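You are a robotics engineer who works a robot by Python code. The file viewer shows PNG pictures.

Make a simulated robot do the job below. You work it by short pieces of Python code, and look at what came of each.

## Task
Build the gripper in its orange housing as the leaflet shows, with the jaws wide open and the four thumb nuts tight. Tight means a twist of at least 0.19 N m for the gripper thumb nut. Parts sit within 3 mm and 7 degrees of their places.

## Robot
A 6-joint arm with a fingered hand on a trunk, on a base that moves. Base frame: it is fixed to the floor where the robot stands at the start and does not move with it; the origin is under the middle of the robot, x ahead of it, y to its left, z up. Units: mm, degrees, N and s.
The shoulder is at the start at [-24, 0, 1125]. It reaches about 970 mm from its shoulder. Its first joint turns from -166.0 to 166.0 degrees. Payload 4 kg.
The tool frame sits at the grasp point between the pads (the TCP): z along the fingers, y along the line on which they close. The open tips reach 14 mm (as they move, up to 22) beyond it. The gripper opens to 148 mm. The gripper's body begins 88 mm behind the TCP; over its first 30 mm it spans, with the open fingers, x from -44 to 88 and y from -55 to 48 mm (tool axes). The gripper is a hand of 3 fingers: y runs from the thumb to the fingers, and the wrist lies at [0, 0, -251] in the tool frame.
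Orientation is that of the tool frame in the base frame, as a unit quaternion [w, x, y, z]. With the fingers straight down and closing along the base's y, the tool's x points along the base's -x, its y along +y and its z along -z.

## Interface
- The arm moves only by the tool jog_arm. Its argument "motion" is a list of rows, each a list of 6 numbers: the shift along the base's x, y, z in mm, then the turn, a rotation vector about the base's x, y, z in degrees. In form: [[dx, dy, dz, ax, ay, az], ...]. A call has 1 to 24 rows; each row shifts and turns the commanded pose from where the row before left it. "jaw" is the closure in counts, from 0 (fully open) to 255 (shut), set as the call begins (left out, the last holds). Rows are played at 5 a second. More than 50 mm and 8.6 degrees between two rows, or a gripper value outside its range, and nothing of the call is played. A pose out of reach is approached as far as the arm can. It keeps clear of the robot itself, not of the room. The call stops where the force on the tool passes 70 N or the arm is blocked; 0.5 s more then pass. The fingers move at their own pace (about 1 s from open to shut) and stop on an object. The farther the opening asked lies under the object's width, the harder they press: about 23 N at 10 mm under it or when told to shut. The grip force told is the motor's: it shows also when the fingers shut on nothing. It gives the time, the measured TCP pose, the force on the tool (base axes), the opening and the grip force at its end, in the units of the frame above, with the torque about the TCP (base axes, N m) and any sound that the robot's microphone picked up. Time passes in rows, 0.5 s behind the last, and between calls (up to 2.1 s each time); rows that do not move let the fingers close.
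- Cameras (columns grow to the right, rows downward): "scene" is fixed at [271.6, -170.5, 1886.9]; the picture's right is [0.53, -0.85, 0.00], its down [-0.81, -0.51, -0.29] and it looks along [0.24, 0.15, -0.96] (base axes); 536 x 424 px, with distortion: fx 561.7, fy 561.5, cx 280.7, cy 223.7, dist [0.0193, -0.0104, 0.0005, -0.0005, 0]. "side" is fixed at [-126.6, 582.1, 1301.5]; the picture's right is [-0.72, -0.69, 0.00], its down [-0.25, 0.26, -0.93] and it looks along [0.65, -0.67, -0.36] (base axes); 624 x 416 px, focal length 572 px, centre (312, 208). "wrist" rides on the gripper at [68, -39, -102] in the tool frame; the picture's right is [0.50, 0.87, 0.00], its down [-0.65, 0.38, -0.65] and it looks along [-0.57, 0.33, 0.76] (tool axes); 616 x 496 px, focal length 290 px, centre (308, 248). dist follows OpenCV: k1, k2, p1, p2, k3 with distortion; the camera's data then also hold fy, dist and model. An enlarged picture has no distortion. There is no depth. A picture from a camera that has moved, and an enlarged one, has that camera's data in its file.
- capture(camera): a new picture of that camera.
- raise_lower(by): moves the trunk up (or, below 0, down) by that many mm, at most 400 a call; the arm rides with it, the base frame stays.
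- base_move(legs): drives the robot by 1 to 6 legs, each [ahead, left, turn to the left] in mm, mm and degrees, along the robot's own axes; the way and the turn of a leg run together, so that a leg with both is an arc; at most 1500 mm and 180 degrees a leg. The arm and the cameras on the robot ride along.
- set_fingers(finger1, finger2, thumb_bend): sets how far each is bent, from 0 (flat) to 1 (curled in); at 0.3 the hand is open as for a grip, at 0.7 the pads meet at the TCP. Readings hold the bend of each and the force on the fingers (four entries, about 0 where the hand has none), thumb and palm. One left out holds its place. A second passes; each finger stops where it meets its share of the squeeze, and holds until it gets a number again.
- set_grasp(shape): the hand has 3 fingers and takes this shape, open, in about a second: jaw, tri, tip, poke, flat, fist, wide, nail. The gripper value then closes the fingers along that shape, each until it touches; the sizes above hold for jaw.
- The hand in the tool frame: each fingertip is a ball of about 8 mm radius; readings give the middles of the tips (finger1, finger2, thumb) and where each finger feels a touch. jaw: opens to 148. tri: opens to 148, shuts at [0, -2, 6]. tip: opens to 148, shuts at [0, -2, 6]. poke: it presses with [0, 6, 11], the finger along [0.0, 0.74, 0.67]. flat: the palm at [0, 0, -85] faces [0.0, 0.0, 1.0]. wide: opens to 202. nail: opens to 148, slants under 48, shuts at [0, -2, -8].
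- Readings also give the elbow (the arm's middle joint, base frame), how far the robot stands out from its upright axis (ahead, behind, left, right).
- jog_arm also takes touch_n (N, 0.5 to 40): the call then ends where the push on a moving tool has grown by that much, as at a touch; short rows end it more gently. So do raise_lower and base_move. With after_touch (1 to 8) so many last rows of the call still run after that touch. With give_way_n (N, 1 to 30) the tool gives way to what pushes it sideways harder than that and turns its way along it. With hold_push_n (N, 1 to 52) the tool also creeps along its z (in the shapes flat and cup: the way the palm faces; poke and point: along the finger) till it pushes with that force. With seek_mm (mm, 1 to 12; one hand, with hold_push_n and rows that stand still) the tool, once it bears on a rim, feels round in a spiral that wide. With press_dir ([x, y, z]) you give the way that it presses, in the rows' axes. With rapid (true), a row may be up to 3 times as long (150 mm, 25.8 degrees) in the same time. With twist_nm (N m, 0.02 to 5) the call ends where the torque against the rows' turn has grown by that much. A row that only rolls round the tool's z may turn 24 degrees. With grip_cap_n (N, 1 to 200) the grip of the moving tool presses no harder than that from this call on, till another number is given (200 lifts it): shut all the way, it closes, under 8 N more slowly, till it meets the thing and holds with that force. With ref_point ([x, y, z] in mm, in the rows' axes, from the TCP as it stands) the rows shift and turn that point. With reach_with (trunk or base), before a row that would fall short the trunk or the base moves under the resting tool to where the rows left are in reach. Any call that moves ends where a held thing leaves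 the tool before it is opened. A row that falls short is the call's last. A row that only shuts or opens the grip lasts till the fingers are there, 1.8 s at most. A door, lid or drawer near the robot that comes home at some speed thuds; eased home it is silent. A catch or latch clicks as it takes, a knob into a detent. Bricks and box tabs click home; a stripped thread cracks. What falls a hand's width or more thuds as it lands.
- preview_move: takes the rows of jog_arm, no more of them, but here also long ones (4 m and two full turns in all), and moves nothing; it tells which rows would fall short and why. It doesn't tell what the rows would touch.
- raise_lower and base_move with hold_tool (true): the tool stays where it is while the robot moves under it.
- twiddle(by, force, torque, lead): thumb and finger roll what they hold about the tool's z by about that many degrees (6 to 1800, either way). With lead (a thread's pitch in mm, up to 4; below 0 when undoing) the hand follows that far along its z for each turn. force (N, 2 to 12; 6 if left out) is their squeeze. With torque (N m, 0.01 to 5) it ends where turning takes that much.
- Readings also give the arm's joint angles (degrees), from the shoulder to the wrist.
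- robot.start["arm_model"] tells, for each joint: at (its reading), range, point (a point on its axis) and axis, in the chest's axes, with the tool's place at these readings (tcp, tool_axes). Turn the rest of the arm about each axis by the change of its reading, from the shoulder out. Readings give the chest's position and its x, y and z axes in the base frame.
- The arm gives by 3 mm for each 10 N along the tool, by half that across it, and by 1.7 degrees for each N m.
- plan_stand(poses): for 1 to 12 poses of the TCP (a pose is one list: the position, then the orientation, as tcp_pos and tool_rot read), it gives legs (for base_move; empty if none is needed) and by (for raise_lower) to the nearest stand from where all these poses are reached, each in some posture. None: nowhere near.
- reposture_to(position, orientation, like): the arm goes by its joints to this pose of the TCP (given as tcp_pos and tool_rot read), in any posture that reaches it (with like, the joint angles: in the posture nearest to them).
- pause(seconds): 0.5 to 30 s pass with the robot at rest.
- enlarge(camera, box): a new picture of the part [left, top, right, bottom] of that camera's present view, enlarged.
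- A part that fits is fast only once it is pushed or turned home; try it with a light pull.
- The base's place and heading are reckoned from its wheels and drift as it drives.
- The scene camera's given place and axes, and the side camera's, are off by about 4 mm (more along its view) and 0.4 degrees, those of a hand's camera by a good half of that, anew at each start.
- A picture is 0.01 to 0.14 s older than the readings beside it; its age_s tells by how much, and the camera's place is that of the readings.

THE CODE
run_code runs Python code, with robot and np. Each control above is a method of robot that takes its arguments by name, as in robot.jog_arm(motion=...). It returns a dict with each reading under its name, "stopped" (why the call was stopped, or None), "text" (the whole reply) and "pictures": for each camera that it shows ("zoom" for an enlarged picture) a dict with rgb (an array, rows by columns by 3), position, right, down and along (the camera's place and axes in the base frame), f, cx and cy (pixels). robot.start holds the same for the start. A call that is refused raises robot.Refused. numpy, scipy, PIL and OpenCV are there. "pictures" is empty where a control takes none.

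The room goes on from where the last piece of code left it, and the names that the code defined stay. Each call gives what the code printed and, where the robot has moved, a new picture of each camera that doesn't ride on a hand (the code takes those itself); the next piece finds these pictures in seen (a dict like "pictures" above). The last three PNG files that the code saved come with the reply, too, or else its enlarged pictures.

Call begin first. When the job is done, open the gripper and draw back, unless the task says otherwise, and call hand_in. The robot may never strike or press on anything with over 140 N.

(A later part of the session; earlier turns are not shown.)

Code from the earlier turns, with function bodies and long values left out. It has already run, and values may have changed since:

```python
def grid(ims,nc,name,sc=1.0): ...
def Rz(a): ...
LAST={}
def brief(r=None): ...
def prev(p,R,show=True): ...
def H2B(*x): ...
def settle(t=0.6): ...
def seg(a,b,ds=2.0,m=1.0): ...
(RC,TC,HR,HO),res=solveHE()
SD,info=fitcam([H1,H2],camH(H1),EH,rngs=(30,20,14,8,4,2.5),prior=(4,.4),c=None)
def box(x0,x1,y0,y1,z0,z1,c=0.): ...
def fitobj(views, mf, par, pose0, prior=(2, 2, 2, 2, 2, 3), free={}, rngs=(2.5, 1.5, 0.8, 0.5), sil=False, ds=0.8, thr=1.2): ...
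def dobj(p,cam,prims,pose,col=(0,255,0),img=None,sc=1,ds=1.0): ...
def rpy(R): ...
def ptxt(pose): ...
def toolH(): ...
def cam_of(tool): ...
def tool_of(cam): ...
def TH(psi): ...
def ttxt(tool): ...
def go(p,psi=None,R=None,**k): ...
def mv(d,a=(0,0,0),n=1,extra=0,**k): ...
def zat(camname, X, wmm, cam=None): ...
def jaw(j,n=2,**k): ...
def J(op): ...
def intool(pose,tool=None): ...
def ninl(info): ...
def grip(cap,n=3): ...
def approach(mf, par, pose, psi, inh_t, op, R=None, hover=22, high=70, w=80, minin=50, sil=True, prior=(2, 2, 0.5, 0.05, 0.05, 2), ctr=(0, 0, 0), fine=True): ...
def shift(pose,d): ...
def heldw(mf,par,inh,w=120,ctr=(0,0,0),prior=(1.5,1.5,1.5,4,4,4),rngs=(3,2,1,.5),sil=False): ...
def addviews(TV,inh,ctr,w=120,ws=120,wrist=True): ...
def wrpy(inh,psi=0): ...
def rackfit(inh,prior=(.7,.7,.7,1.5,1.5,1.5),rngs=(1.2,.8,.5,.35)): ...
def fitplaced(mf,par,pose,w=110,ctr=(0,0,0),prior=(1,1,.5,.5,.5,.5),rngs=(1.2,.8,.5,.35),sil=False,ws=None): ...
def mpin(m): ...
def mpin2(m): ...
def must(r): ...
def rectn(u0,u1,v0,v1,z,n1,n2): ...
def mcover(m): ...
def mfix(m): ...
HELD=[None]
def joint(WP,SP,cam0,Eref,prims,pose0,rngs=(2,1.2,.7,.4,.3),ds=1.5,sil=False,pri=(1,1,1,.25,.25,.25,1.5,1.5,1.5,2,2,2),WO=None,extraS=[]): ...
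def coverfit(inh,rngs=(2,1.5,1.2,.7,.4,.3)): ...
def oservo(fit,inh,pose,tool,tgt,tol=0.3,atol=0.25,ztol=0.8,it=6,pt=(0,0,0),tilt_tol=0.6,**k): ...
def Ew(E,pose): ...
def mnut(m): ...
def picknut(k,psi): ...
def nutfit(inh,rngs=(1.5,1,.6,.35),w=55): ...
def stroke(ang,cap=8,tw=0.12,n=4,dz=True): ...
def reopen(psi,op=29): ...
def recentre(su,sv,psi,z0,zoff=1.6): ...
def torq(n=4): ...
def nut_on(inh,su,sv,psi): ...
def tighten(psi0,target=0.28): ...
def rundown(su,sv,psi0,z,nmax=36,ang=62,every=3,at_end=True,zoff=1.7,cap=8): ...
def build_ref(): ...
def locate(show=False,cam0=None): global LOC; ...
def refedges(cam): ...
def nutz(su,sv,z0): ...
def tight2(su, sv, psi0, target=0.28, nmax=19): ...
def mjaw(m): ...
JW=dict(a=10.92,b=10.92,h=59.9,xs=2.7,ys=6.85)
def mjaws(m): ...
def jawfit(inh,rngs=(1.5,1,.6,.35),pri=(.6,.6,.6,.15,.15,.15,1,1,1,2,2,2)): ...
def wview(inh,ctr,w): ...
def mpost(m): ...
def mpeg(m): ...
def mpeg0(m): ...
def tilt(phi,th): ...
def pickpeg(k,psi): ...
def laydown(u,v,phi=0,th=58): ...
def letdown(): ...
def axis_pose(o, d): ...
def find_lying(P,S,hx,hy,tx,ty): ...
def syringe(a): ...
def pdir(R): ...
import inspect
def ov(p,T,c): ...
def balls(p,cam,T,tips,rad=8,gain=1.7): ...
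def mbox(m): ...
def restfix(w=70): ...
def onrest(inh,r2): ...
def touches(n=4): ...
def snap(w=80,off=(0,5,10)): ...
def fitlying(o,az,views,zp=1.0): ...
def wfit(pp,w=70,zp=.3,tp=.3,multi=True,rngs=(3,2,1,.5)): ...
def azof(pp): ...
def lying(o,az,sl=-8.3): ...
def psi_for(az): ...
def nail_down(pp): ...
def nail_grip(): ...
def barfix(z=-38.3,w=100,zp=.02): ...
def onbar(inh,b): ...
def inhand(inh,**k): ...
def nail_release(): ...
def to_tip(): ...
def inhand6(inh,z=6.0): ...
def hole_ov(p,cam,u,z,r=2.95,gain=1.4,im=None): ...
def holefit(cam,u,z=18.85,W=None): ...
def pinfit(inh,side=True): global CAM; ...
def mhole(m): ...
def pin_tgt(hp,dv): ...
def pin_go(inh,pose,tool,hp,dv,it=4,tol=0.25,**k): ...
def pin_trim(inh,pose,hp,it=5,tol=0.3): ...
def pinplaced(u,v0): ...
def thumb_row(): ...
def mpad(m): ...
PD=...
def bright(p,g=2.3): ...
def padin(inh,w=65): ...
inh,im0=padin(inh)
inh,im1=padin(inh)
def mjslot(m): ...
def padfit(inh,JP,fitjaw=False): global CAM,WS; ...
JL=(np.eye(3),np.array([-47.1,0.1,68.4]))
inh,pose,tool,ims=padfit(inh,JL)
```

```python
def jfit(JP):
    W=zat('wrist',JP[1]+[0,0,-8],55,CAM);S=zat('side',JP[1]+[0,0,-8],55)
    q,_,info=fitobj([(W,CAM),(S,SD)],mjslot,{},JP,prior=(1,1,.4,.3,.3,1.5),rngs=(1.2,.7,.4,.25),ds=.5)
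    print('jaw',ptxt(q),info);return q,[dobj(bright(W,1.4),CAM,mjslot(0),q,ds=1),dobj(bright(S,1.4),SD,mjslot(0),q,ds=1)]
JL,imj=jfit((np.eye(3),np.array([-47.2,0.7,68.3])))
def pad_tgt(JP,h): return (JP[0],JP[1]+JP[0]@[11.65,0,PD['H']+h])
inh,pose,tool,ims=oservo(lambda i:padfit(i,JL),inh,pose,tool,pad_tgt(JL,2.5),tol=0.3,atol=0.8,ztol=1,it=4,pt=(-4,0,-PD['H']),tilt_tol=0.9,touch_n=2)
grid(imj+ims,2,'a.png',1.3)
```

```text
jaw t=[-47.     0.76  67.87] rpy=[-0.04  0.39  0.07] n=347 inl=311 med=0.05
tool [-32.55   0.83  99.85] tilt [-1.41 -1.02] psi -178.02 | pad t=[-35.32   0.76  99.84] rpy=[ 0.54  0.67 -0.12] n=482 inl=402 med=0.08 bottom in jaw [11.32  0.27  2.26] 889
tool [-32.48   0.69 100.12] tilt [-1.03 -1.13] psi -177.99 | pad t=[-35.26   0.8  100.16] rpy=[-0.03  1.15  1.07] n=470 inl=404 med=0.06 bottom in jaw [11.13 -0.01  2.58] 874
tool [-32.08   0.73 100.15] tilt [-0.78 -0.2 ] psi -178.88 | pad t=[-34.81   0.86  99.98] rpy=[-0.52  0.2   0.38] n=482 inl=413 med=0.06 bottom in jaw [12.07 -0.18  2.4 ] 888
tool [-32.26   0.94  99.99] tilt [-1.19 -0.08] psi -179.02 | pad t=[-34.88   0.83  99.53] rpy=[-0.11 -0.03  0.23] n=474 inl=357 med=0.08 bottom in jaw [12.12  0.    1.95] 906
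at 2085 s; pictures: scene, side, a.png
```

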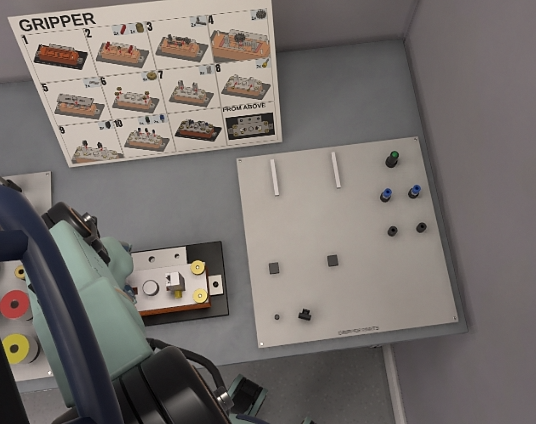

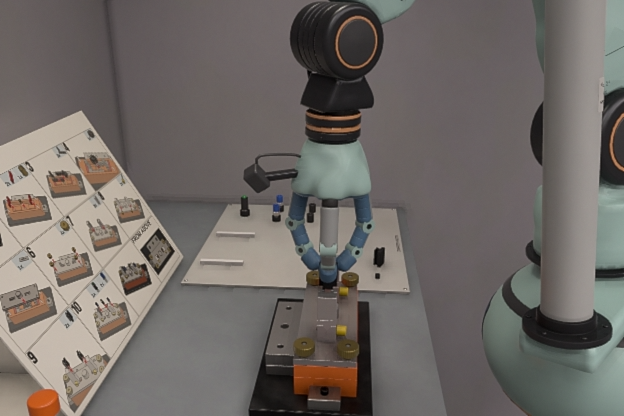

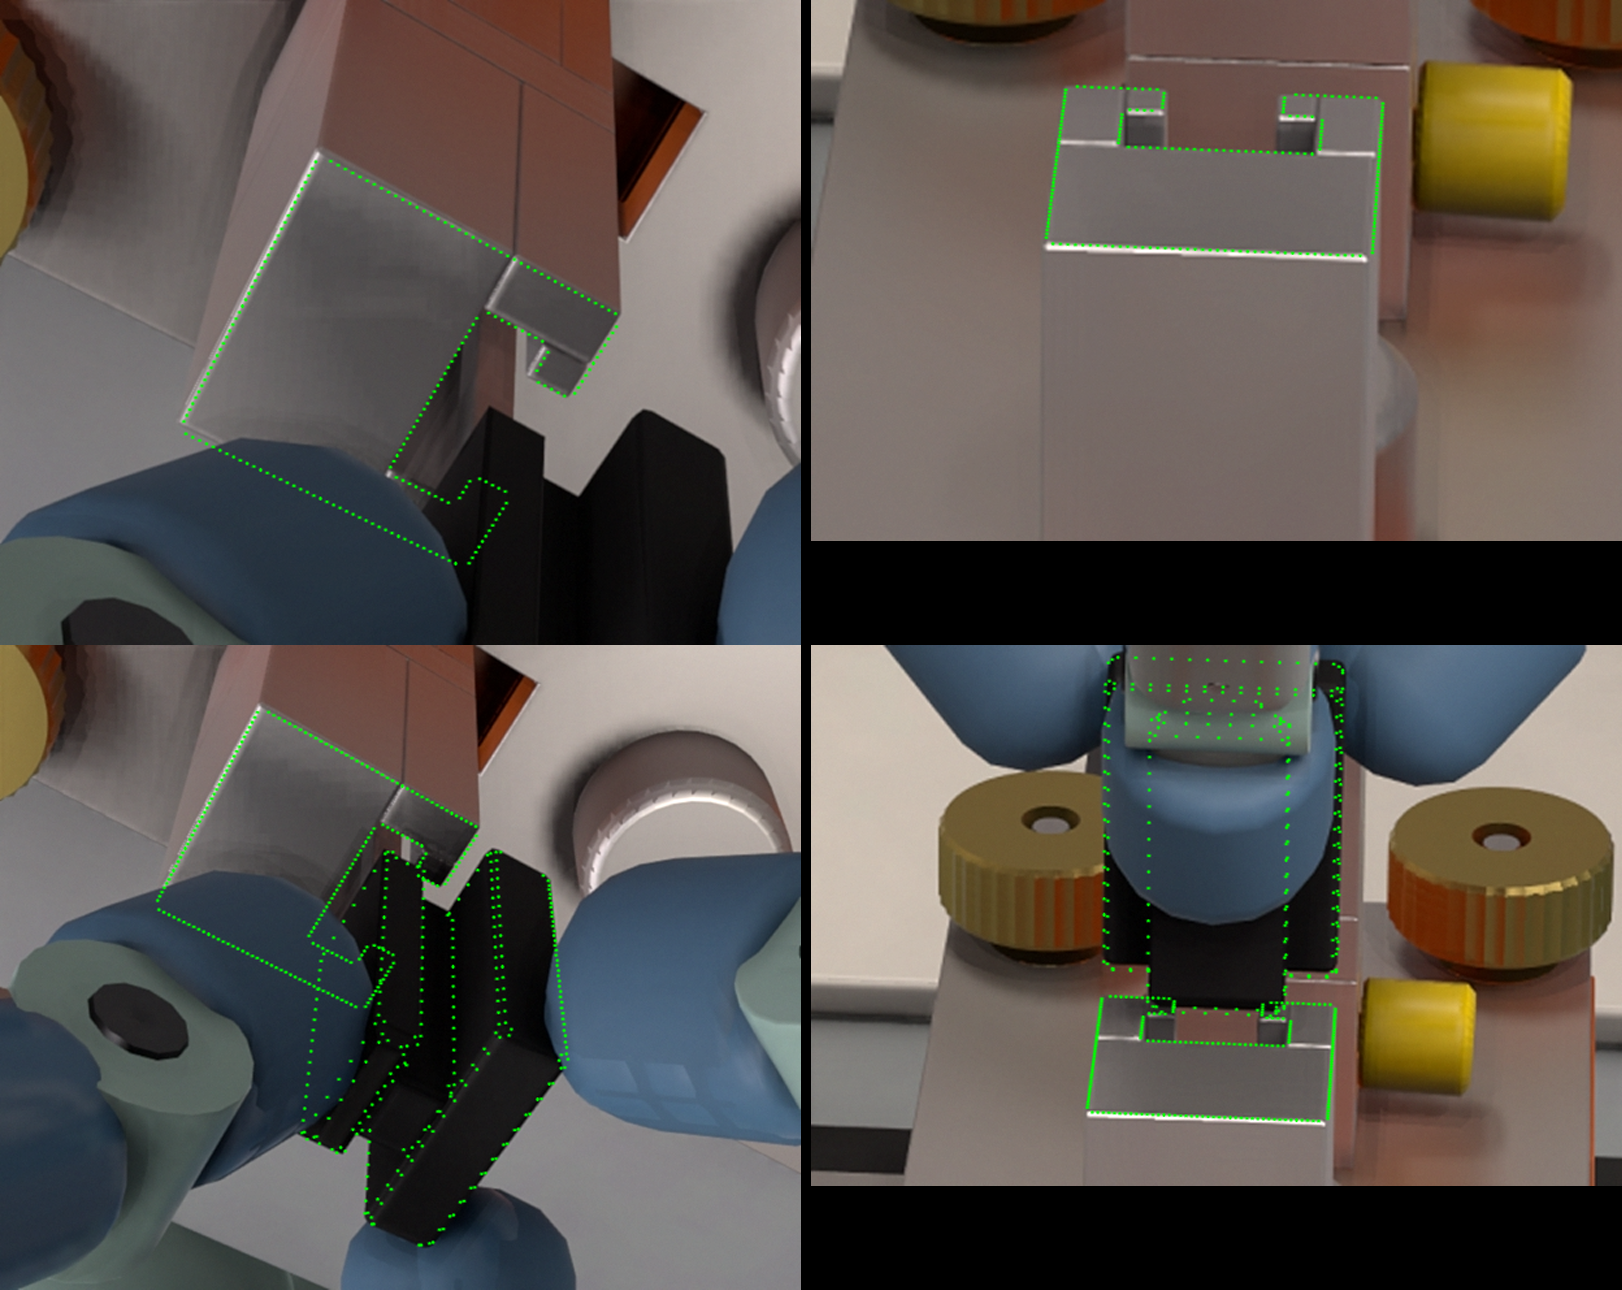

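```python
mv([-0.5,0,0]);inh,pose,tool,ims=padfit(inh,JL)
r=mv([0,0,-6],n=10,touch_n=2);brief();print(r['finger forces'],r.get('touch'))
inh,pose,tool,ims=padfit(inh,JL)
if not r['stopped']:
    r=mv([0,0,-8],n=10,touch_n=3);brief();print(r['finger forces'],r.get('touch'))
    inh,pose,tool,ims=padfit(inh,JL)
grid(ims,2,'a.png',1.3)
```

```text
tool [-32.34   0.85 100.05] tilt [-1.28 -0.05] psi -178.99 | pad t=[-35.09   0.97  99.95] rpy=[ 0.02 -0.02  0.31] n=493 inl=413 med=0.07 bottom in jaw [11.91  0.2   2.37] 903
pos [278.8 135.8 997.6] rpy [  -0.1     1.38 -139.14] F [0.6, -0.7, 0.2] T [-0.03, 0.0, 0.04] open 18.7 grip 3.9
[2.5, 2.6, 0.0, 0.1, 3.5, 0.0] [[10.4, 4.5, 4.8], [-12.0, 3.6, 6.4], [0.2, -10.5, 4.9]]
tool [-32.87   0.55  94.26] tilt [-1.25 -0.02] psi -178.96 | pad t=[-35.15   0.2   94.92] rpy=[ 1.32  1.5  -2.33] n=423 inl=338 med=0.08 bottom in jaw [11.12  0.14 -2.65] 894
pos [277.5 135.6 990.3] rpy [  -0.1     1.38 -139.14] F [0.4, -0.3, -0.2] T [-0.01, -0.02, 0.01] open 18.1 grip 4.9
[2.6, 3.0, 0.0, 0.0, 3.7, 0.0] [[9.6, 3.9, 4.5], [-12.6, 2.9, 5.6], [-0.4, -11.0, 4.6]]
tool [-32.74   0.62  86.25] tilt [-1.25 -0.02] psi -178.95 | pad t=[-35.23   1.08  87.8 ] rpy=[-0.82  0.66 -1.26] n=352 inl=296 med=0.08 bottom in jaw [11.48 -0.11 -9.78] 905
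at 2090 s; pictures: scene, side, a.png
```

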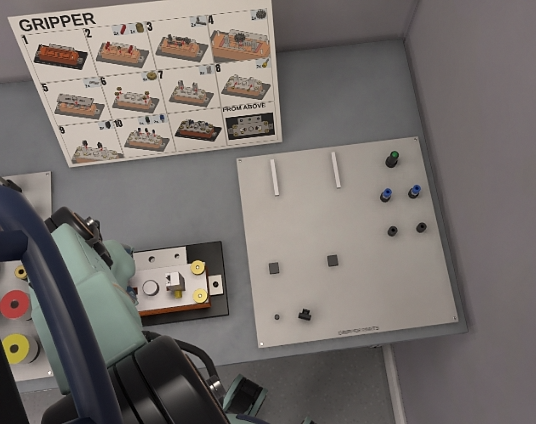

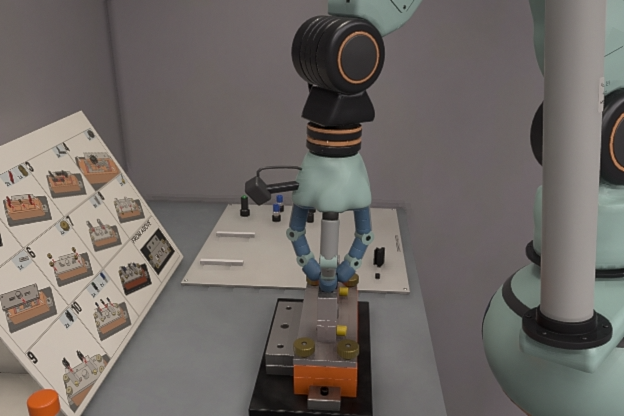

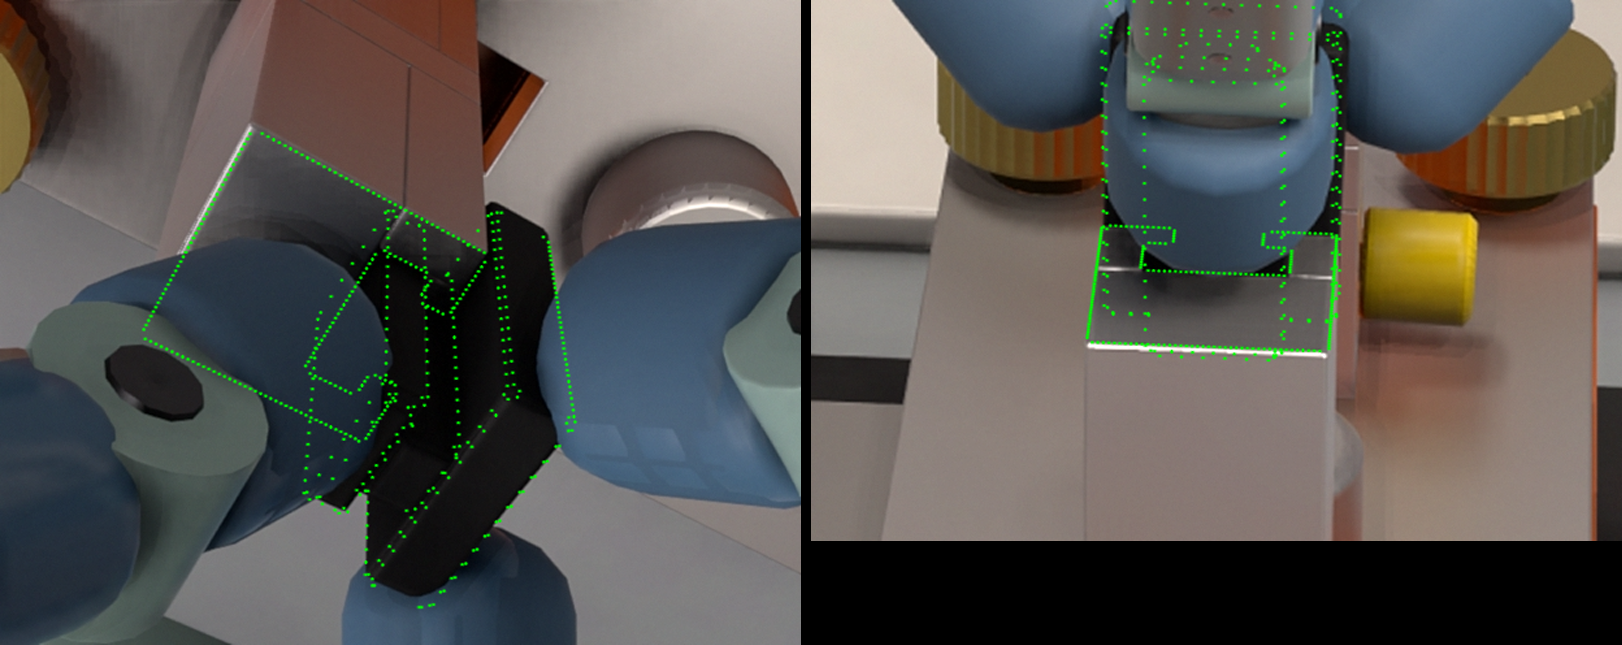

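```python
r=mv([0,0,-2.2],n=4,touch_n=2);brief()
jaw(255,2,grip_cap_n=1.5)
for op in(22,27,34): r=jaw(J(op),3);print(op,r['opening'],r['contact_force'],r.get('sound'))
settle(1);HELD[0]=None
must(mv([0,0,22],n=4))
def padplaced(JP,hs=(0,4,8,12,16)):
    cam=locate();X=JP[1]+JP[0]@[10,0,-8];W=zat('wrist',X,65,cam);S=zat('side',X,65);best=None
    for h in hs:
        q,_,info=fitobj([(W,cam),(S,SD)],mpad,PD,(JP[0],JP[1]+JP[0]@[11.5,0,h]),prior=(.6,.6,2,1,1,2),sil=True,rngs=(2,1.2,.6,.35),ds=.5)
        if best is None or ninl(info)>best[0]: best=(ninl(info),q,info)
    q=best[1];print('pad',ptxt(q),best[2],'in jaw',JP[0].T@(q[1]-JP[1]));global CAM;CAM=cam
    return q,[dobj(bright(W,1.5),cam,mpad(PD),q,ds=2),dobj(bright(S,1.5),SD,mpad(PD),q,ds=2)]
q,ims=padplaced(JL)
grid(ims,2,'a.png',1.3)
```

```text
pos [277.9 134.9 987.1] rpy [  -0.1     1.38 -139.14] F [0.2, 0.4, 0.6] T [0.01, 0.04, -0.03] open 17.0 grip 4.7
22 23.0 [0.4, -0.5, -0.3] None
27 27.6 [-0.4, -0.5, 0.0] None
34 34.8 [0.3, 0.0, 1.0] None
pad t=[-35.68   0.76  68.  ] rpy=[-0.1   0.51 -1.82] n=414 inl=341 med=0.06 in jaw [11.32 -0.02  0.21]
at 2098 s; pictures: scene, side, a.png
```

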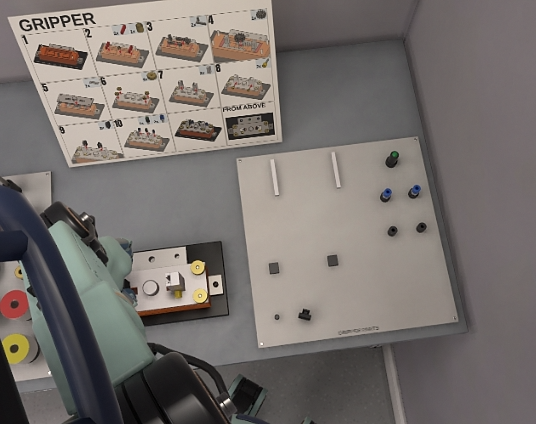

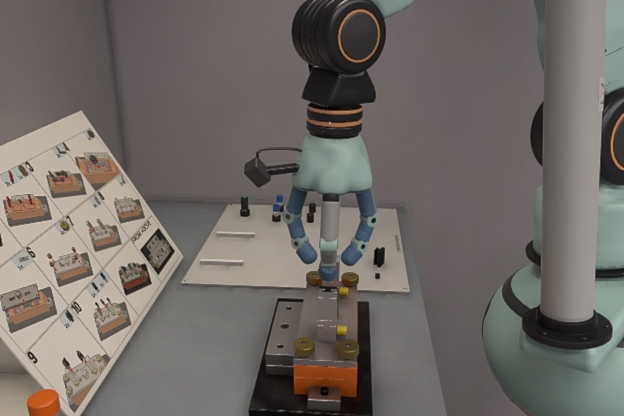

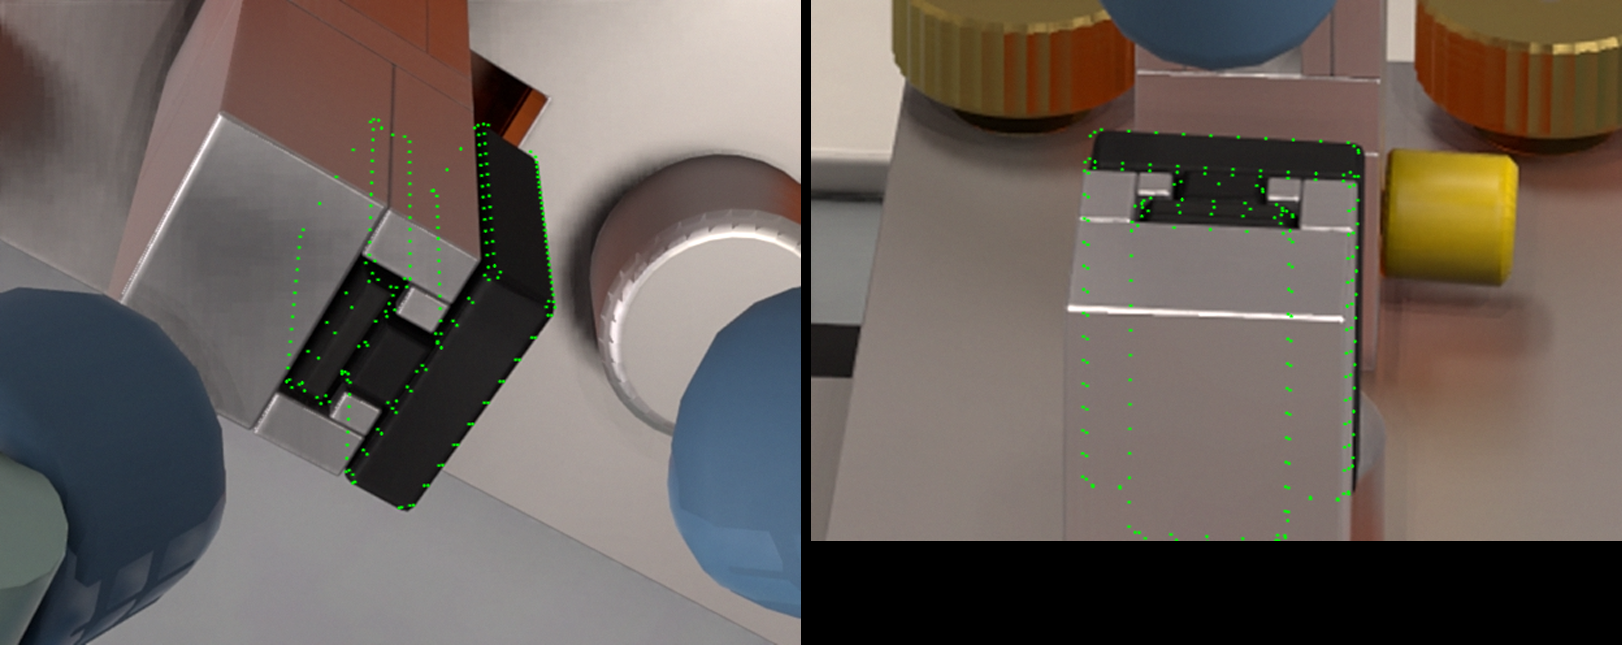

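```python
must(mv([10,0,20],n=2));must(go([200,-30,120],-180));must(go([262,-71,40],-225));print(LAST['joint angles'],LAST['text'].split('joints allow')[-1][:60])
jaw(J(50),2,grip_cap_n=200)
cam=cam_of(toolH());W=zat('wrist',[262,-71,-28],70,cam);S=zat('side',[262,-71,-28],70)
best=None
for yw in (-70,-80,-90,-100,-110):
    for du,dv in((0,0),(3,0),(-3,0),(0,3),(0,-3)):
        q,_,info=fitobj([(W,cam),(S,SD)],mpad,PD,(Rz(yw),np.array([262+du,-71+dv,-15.4])),prior=(3,3,.4,.05,.05,6),sil=True,rngs=(3,1.5,.7),ds=1.2)
        if best is None or ninl(info)>best[0]: best=(ninl(info),q,info)
pad2=best[1];print(ptxt(pad2),best[2])
grid([dobj(bright(W,1.8),cam,mpad(PD),pad2,ds=2),dobj(bright(S,1.8),SD,mpad(PD),pad2,ds=2)],2,'a.png',1.3)
```

```text
[-12.7, 4.1, 0.0, 141.2, -3.7, 27.5, 110.8]  a turn about the tool's z of: [60.0, -280.0]
trunk travel l
t=[260.15 -73.96 -15.62] rpy=[  -0.      0.   -112.55] n=348 inl=281 med=0.09
at 2104 s; pictures: scene, side, a.png
```

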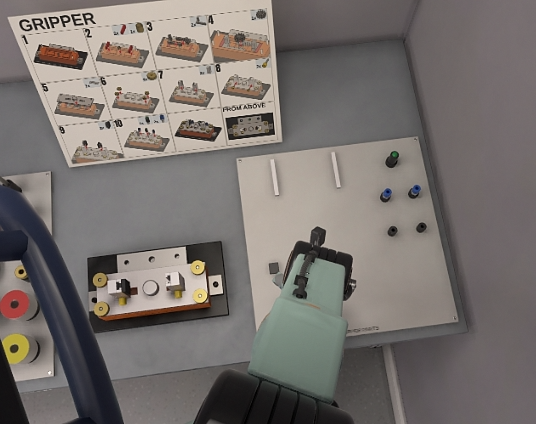

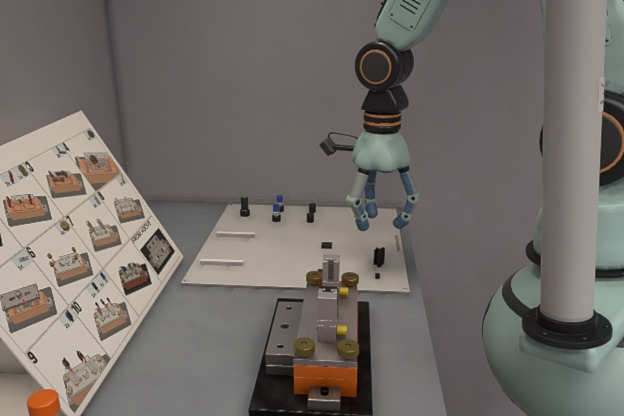

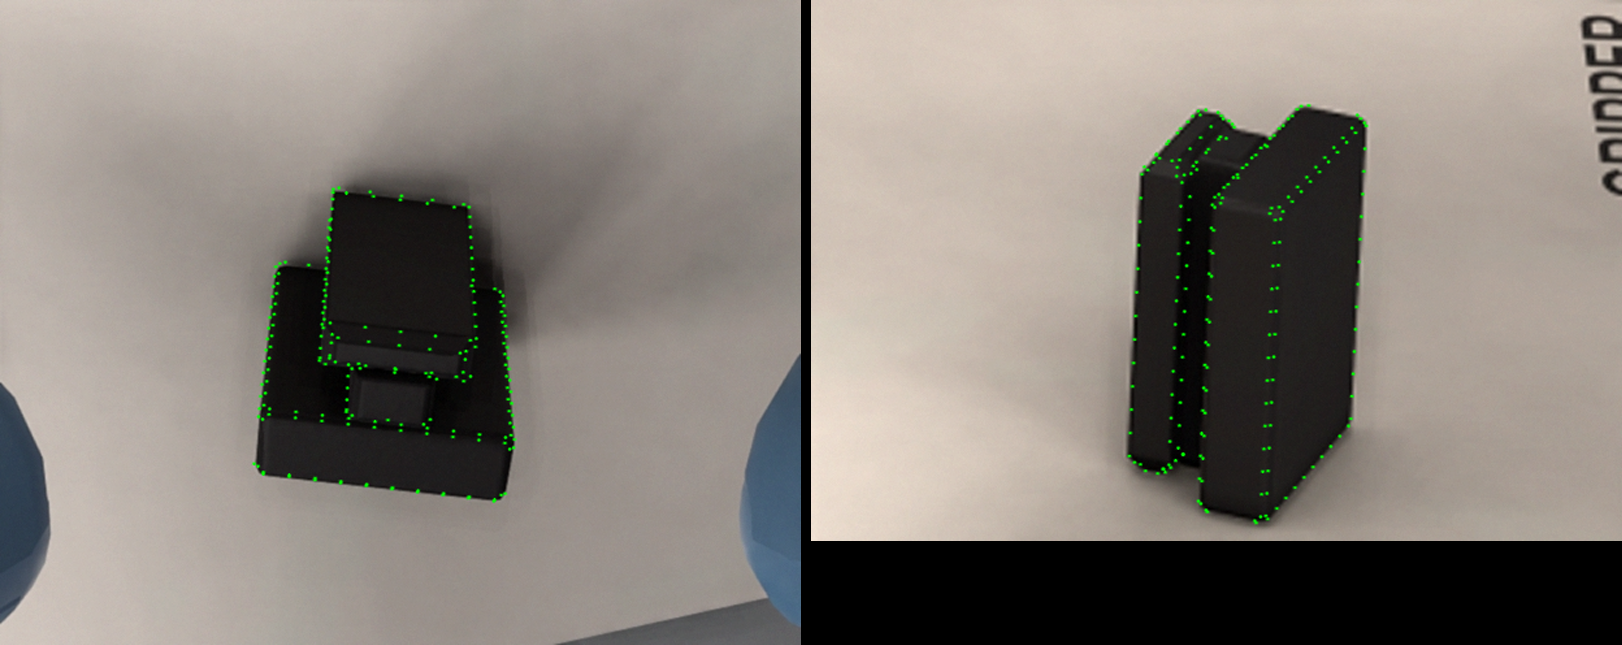

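```python
am=robot.start['arm_model'];print([j['range'] for j in am['joints']] if 'joints' in am else am)
for psi in (-284,-287,-290,-292.5):
    T=toolH();rows=[[0,0,0,0,0,(psi+225)/10.]]*10
    rows+=[list(HR@((np.array([259,-76.5,-15.7])-T[1])/3))+[0,0,0]]*3
    print(psi,robot.preview_move(motion=rows)['text'][:150])
```

```text
{'at': [40.42, -2.77, 0.0, 99.55, 5.06, 77.44, -131.28], 'range': [[-164.0, 164.0], [-84.0, 118.0], [0.0, 0.0], [2.0, 147.0], [-164.0, 164.0], [-115.0, 115.0], [-172.0, 172.0]], 'point': [[30.0, 0.0, -167.5], [30.0, 0.0, 0.0], [25.9, 3.5, 112.2], [45.1, -12.9, 375.8], [132.1, -87.0, 400.5], [309.8, -238.3, 372.8], [319.1, -238.3, 303.4]], 'axis': [[0.0, 0.0, -1.0], [0.6484, 0.7613, 0.0], [0.0, 0.0, 0.0], [0.6484, 0.7613, 0.0], [0.756, -0.6438, -0.118], [0.6538, 0.7516, 0.0876], [0.1329, -0.0001, -0.9911]], 'slides': [False, False, False, False, False, False, False], 'tcp': [343.1, -238.3, 124.3], 'tool_axes': [[-0.9911, -0.0002, -0.1329], [-0.0001, 1.0, -0.0001], [0.1329, -0.0001, -0.9911]]}
-284 every row is in reach
fingertips at the last pose, as now bent (base frame): [[404.0, -170.0, 883.0], [379.0, -119.0, 883.0], [436.0, -123.0, 883.0]]
-287 every row is in reach
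fingertips at the last pose, as now bent (base frame): [[402.0, -170.0, 883.0], [380.0, -117.0, 883.0], [436.0, -125.0, 883.0]]
-290 every row is in reach
fingertips at the last pose, as now bent (base frame): [[401.0, -170.0, 883.0], [381.0, -116.0, 883.0], [437.0, -127.0, 883.0]]
-292.5 would fall short: row 10 (row 10: joint 6 at its end (1 is at the shoulder); short by 1.0 mm and 3.0 degrees; no clear posture reaches the last pose f
at 2104 s; pictures: scene, side
```

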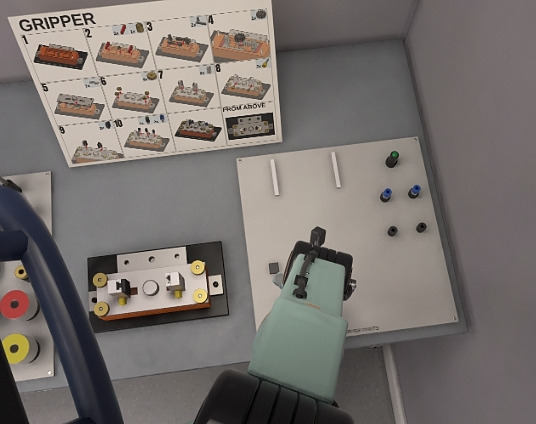

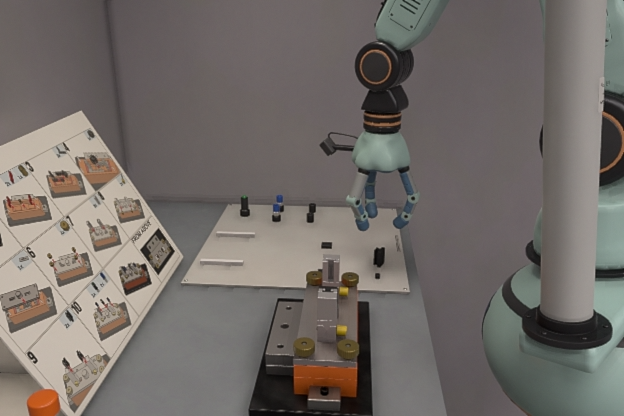

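```python
must(go([259,-76,40],-288,astep=7));print(LAST['joint angles'])
inh,ims=approach(mpad,PD,pad2,-288,[0,-2.8,0.0],30,w=65,hover=20,high=40,sil=True,minin=60,ctr=(0,0,-12),prior=(2,2,.4,.05,.05,1.5))
print(LAST['joint angles'])
grid(ims,2,'a.png',1.3)
```

```text
[-12.6, 3.2, 0.0, 142.4, -3.2, 27.0, 173.0]
tool [259.55 -77.76   6.21] tilt [0.21 0.15] psi 72.33 | obj t=[260.07 -75.71 -15.13] rpy=[  -0.01    0.02 -112.53] n=253 inl=206 med=0.08 in tool [-0.05 -2.17 21.34]
tool [260.16 -78.28 -16.99] tilt [0.37 0.12] psi 72.33 | obj t=[261.11 -75.31 -16.11] rpy=[  -0.01    0.   -112.81] n=250 inl=197 med=0.07 in tool [-0.   -3.11 -0.89]
fine [0.08 0.3  0.88]
[-11.8, 13.3, 0.0, 144.0, -4.4, 15.4, 173.6]
at 2112 s; pictures: scene, side, a.png
```

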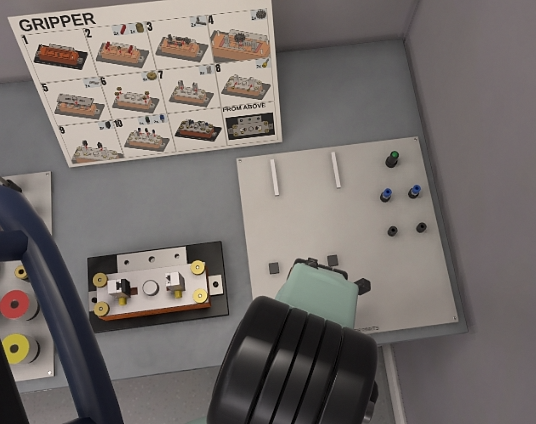

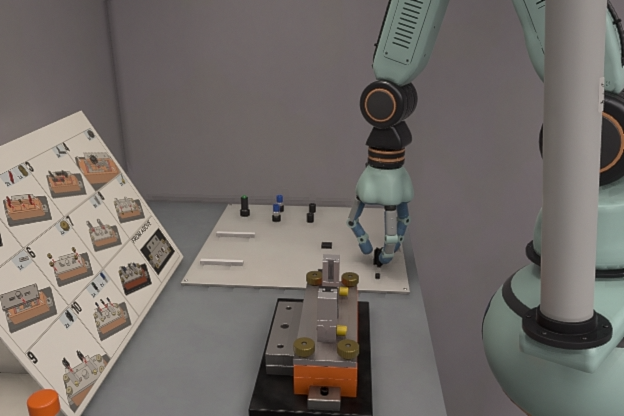

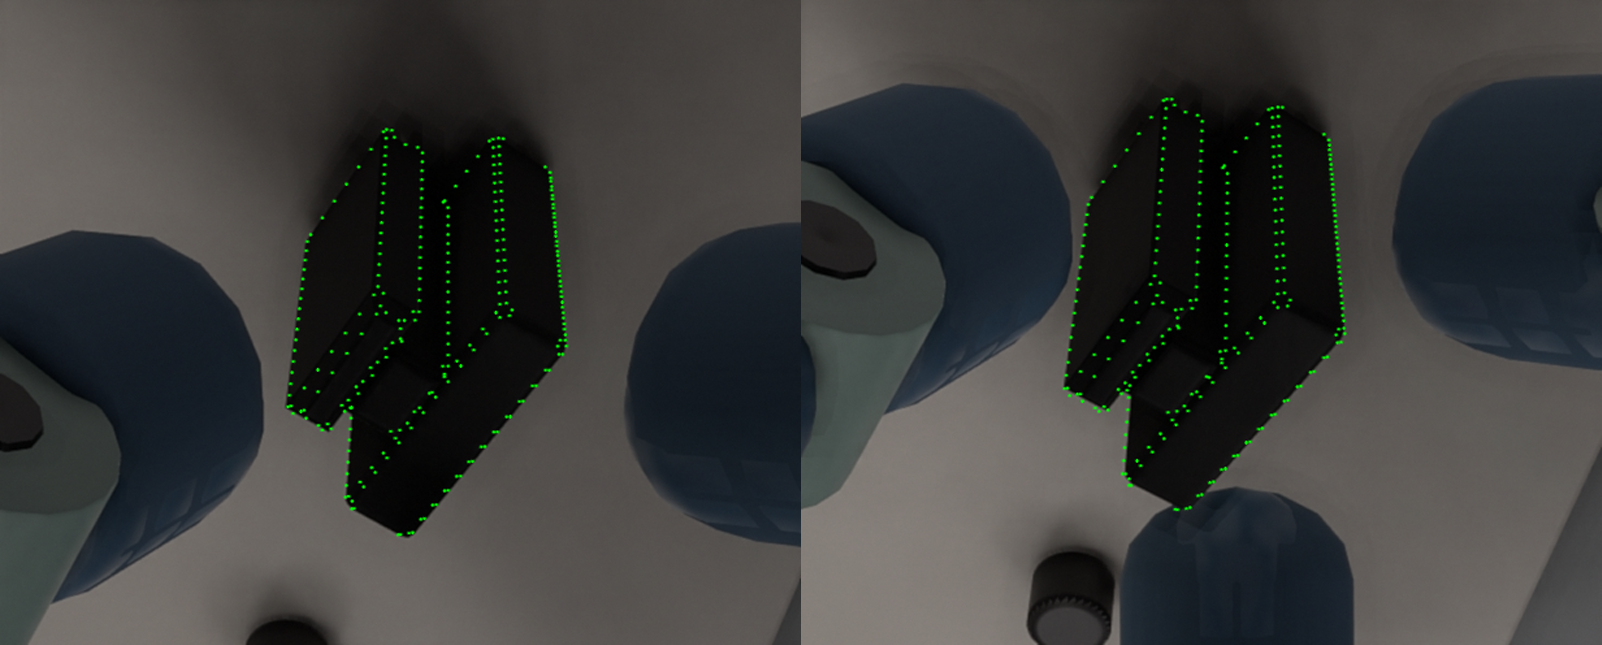

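```python
grip(3,2);grip(5);touches(2)
r=mv([0,0,10],n=4);brief()
inh,im0=padin(inh);settle(4);touches(2);inh,im1=padin(inh)
grid([im0,im1],2,'a.png',1.2)
```

```text
open 18.5 grip 2.9 [2.0, 2.5, 0.0, 0.1, 3.0, 0.1] [[16.0, 9.0, 5.8], [-15.1, 9.2, 6.5], [0.0, -16.5, 6.8]] [-0.2, 0.3, -0.3]
open 18.5 grip 3.4 [2.4, 2.5, 0.1, 0.0, 3.2, 0.1] [[15.2, 8.5, 4.8], [-15.1, 9.2, 6.5], [0.0, -16.5, 6.8]] [-0.1, 0.6, -0.3]
open 18.5 grip 3.4 [2.4, 2.4, 0.1, 0.0, 3.1, 0.0] F [1.2, -0.5, -0.3] 
 tips [[15.2, 8.5, 4.8], [-15.1, 9.2, 6.5], [0.0, -16.5, 6.8]] 
 touch [[9.2, 5.7, 5.8], [-12.9, 3.2, 6.3], [-0.6, -9.8, 5.8]]
pos [ 405.8 -139.8  898.1] rpy [  0.03  -0.25 112.17] F [-0.1, -0.1, -1.2] T [0.01, 0.03, -0.03] open 18.7 grip 3.7
in hand [-0.39 -1.55 -0.23] world rpy [   0.25    1.47 -115.87] n=175 inl=143 med=0.05
open 17.9 grip 3.5 [2.5, 2.7, 0.1, 0.1, 4.0, 0.1] F [0.4, -0.7, -0.4] 
 tips [[15.5, 8.3, 6.4], [-14.9, 7.5, 5.9], [0.0, -16.5, 6.8]] 
 touch [[8.6, 5.9, 5.6], [-12.4, 3.2, 5.9], [-1.2, -10.1, 6.2]]
in hand [-0.51 -2.04 -0.16] world rpy [  -0.      0.98 -116.41] n=165 inl=142 med=0.03
at 2121 s; pictures: scene, side, a.png
```

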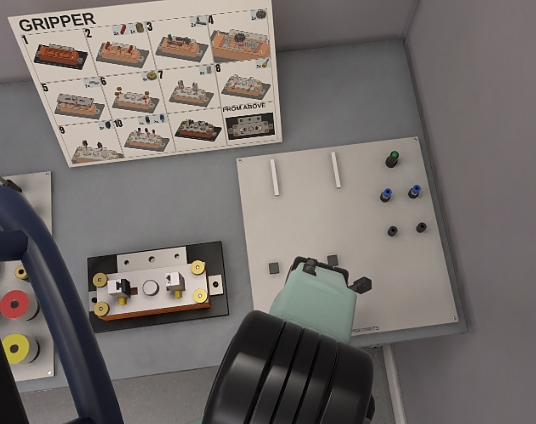

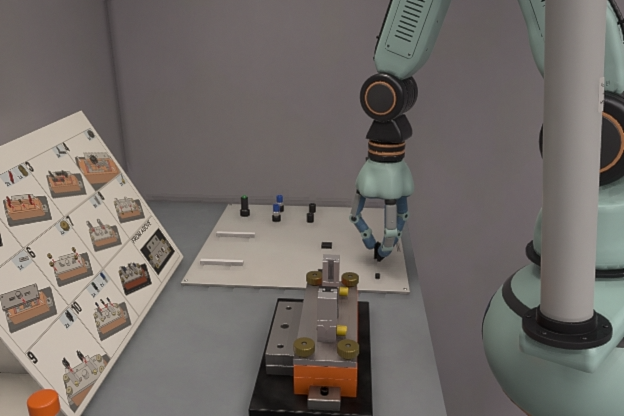

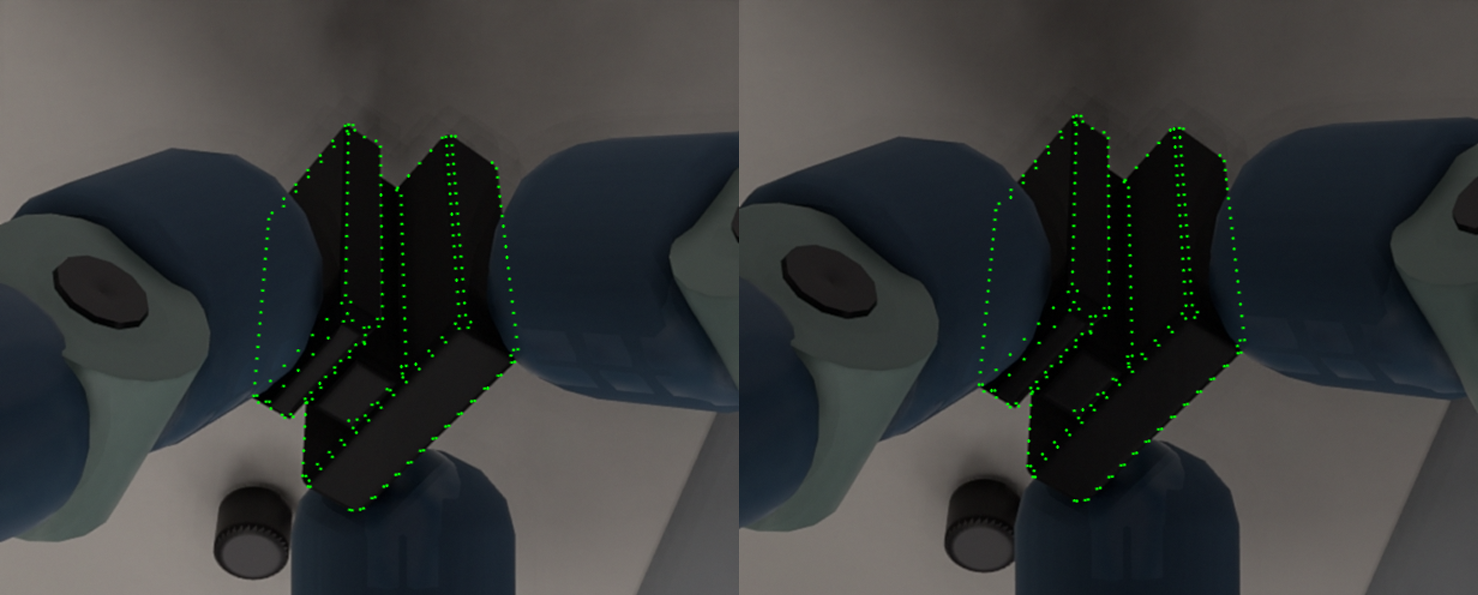

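```python
mv([0,0,0],[0,0,40],n=8)
inh,_=padin(inh)
r=mv([0,0,-13],n=16,touch_n=1.5);brief()
jaw(255,2,grip_cap_n=1.5)
for op in(22,26,31): r=jaw(J(op),3);print(op,r['opening'],r['contact_force'])
T=toolH();pose=(T[0]@inh[0],T[1]+T[0]@inh[1]);yw=rpy(pose[0])[2]
cam=cam_of(T);W=zat('wrist',pose[1]+[0,0,-12],65,cam)
pad2,_,info=fitobj([(W,cam)],mpad,PD,(Rz(yw),np.array([pose[1][0],pose[1][1],-15.6])),prior=(2,2,.4,.05,.05,4),sil=True,rngs=(2.5,1.5,.8,.4));print(ptxt(pad2),info)
must(mv([0,0,20],n=5))
psi=rpy(pad2[0])[2]-180;print(psi)
inh,ims=approach(mpad,PD,pad2,psi,[0,-2.8,0.0],29,w=65,hover=20,high=5,sil=True,minin=60,ctr=(0,0,-12),prior=(2,2,.4,.05,.05,1.5))
print(rpy(toolH()[0]@inh[0]))
grid(ims,2,'a.png',1.2)
```

```text
in hand [-0.5  -2.   -0.26] world rpy [  0.43  -0.55 -77.28] n=162 inl=141 med=0.04
pos [ 404.7 -138.1  886.1] rpy [ -0.     0.47 151.65] F [0.7, -0.2, 1.1] T [-0.03, 0.04, 0.0] open 18.9 grip 3.7 STOP:stopped in row 16: the force on the tool changed by as much as was asked; the commanded pose now lies on the row's line, as far along as the tool got
22 22.0 [0.4, 0.0, 0.1]
26 25.1 [-0.7, -0.1, 0.0]
31 30.3 [-0.7, 0.1, -0.3]
t=[257.88 -75.73 -16.35] rpy=[ -0.01   0.   -77.84] n=242 inl=208 med=0.07
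-257.83641970961696
tool [256.62 -79.09   3.82] tilt [-0.19 -0.07] psi 102.09 | obj t=[256.91 -75.72 -15.97] rpy=[ -0.02   0.02 -78.08] n=254 inl=212 med=0.09 in tool [ 0.92 -3.21 19.79]
tool [259.69 -79.46 -16.19] tilt [-0.04 -0.14] psi 102.09 | obj t=[258.59 -76.27 -16.12] rpy=[ -0.02   0.01 -78.41] n=243 inl=192 med=0.08 in tool [-0.42 -3.35 -0.06]
[ -0.02   0.01 -78.41]
at 2136 s; pictures: scene, side, a.png
```

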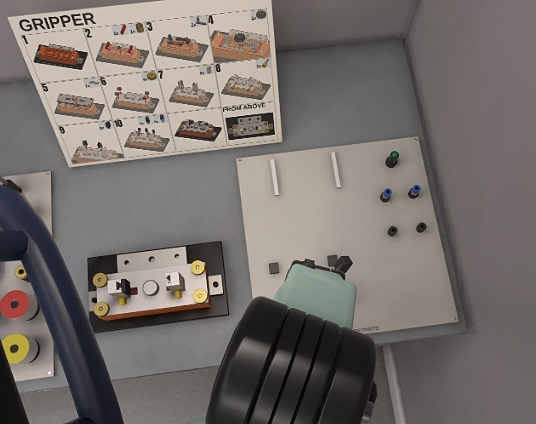

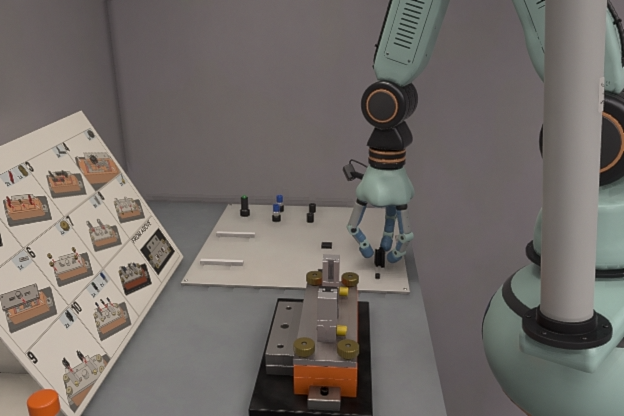

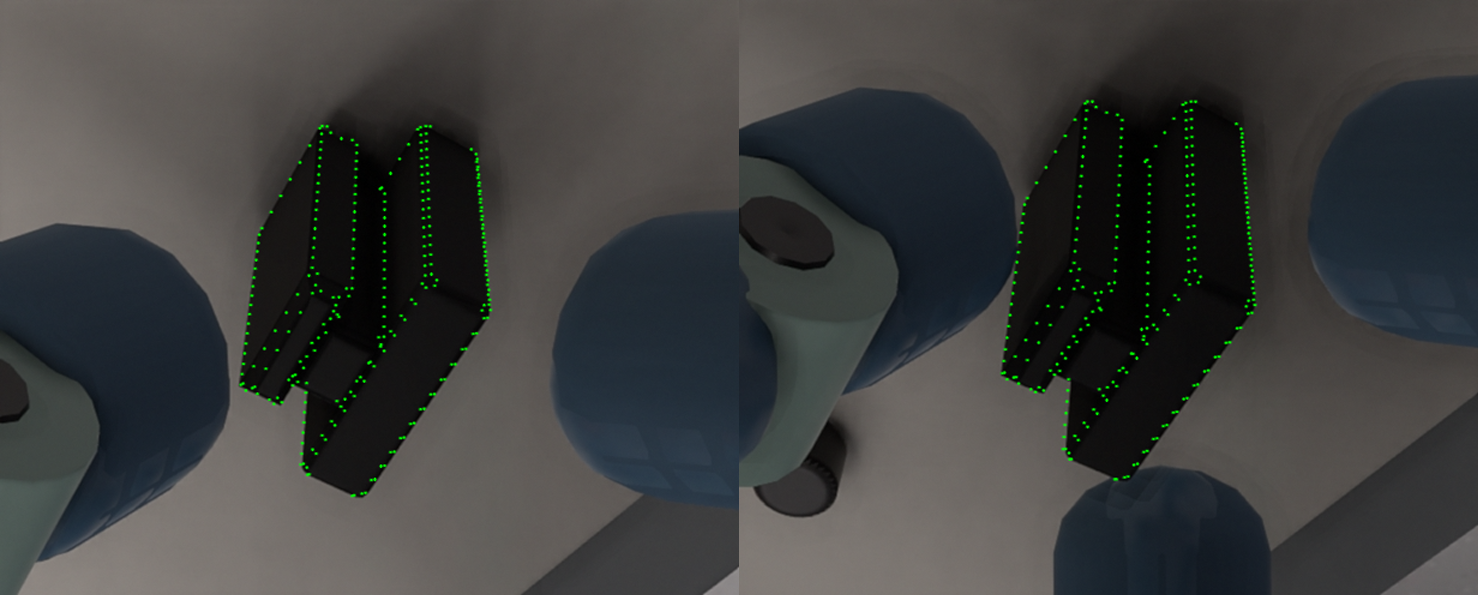

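```python
grip(3,2);grip(5);touches(2)
r=mv([0,0,12],n=4);brief()
inh,im0=padin(inh);settle(3);touches(2);inh,im1=padin(inh);print(ttxt(toolH()))
ims=[im0,im1]
yin=(rpy(toolH()[0]@inh[0])[2]-(-78))
if abs(yin)<4.5 and LAST['opening']>16:
    must(go([275,-30,0],-215,step=10,astep=6));must(go([280,-20,0],-110,astep=7));must(go([280,-20,0],0,astep=7))
    inh,im=padin(inh);touches(1);ims.append(im)
grid(ims,3,'a.png',1.)
```

```text
open 18.8 grip 3.0 [2.4, 2.5, 0.0, 0.0, 2.9, 0.0] [[14.9, 9.1, 5.8], [-16.1, 9.5, 6.0], [0.3, -17.5, 5.5]] [-0.8, 0.3, -0.4]
open 18.7 grip 5.2 [4.1, 4.2, 0.1, 0.0, 5.1, 0.1] [[14.9, 9.1, 5.8], [-14.5, 9.1, 4.5], [-0.1, -16.2, 5.7]] [0.0, 0.2, 0.4]
open 18.7 grip 5.6 [4.1, 4.2, 0.0, 0.0, 5.2, 0.1] F [0.4, 0.2, 0.3] 
 tips [[14.9, 9.1, 5.8], [-14.5, 9.1, 4.5], [-0.1, -16.2, 5.7]] 
 touch [[10.2, 5.4, 4.8], [-11.6, 4.1, 4.8], [0.2, -10.0, 5.8]]
pos [ 403.9 -139.   898.6] rpy [  0.07  -0.22 142.19] F [-0.2, 0.5, -0.3] T [0.04, 0.02, -0.02] open 18.7 grip 5.3
in hand [-0.26 -1.72 -0.41] world rpy [ -1.01   1.05 -79.04] n=170 inl=142 med=0.05
open 18.7 grip 4.7 [4.0, 3.7, 0.0, 0.1, 5.2, 0.1] F [-0.5, 0.3, 0.2] 
 tips [[15.3, 8.0, 5.6], [-15.9, 9.1, 6.0], [-0.1, -16.2, 5.7]] 
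 touch [[10.0, 5.5, 5.0], [-12.1, 4.0, 6.3], [0.3, -10.0, 6.1]]
in hand [-0.24 -1.87 -0.62] world rpy [ -0.45   1.41 -79.01] n=162 inl=138 med=0.04
tool [258.78 -78.68  -5.28] tilt [0.25 0.08] psi 102.35
in hand [-0.17 -2.5  -0.66] world rpy [ -0.08   1.   178.02] n=161 inl=127 med=0.05
open 18.6 grip 4.9 [3.4, 4.1, 0.0, 0.1, 5.3, 0.0] F [0.6, -0.3, -0.1] 
 tips [[14.7, 7.8, 5.1], [-15.1, 8.0, 6.5], [1.0, -17.3, 5.5]] 
 touch [[10.3, 4.1, 5.5], [-12.0, 4.0, 5.4], [-0.4, -11.1, 5.6]]
at 2155 s; pictures: scene, side, a.png
```

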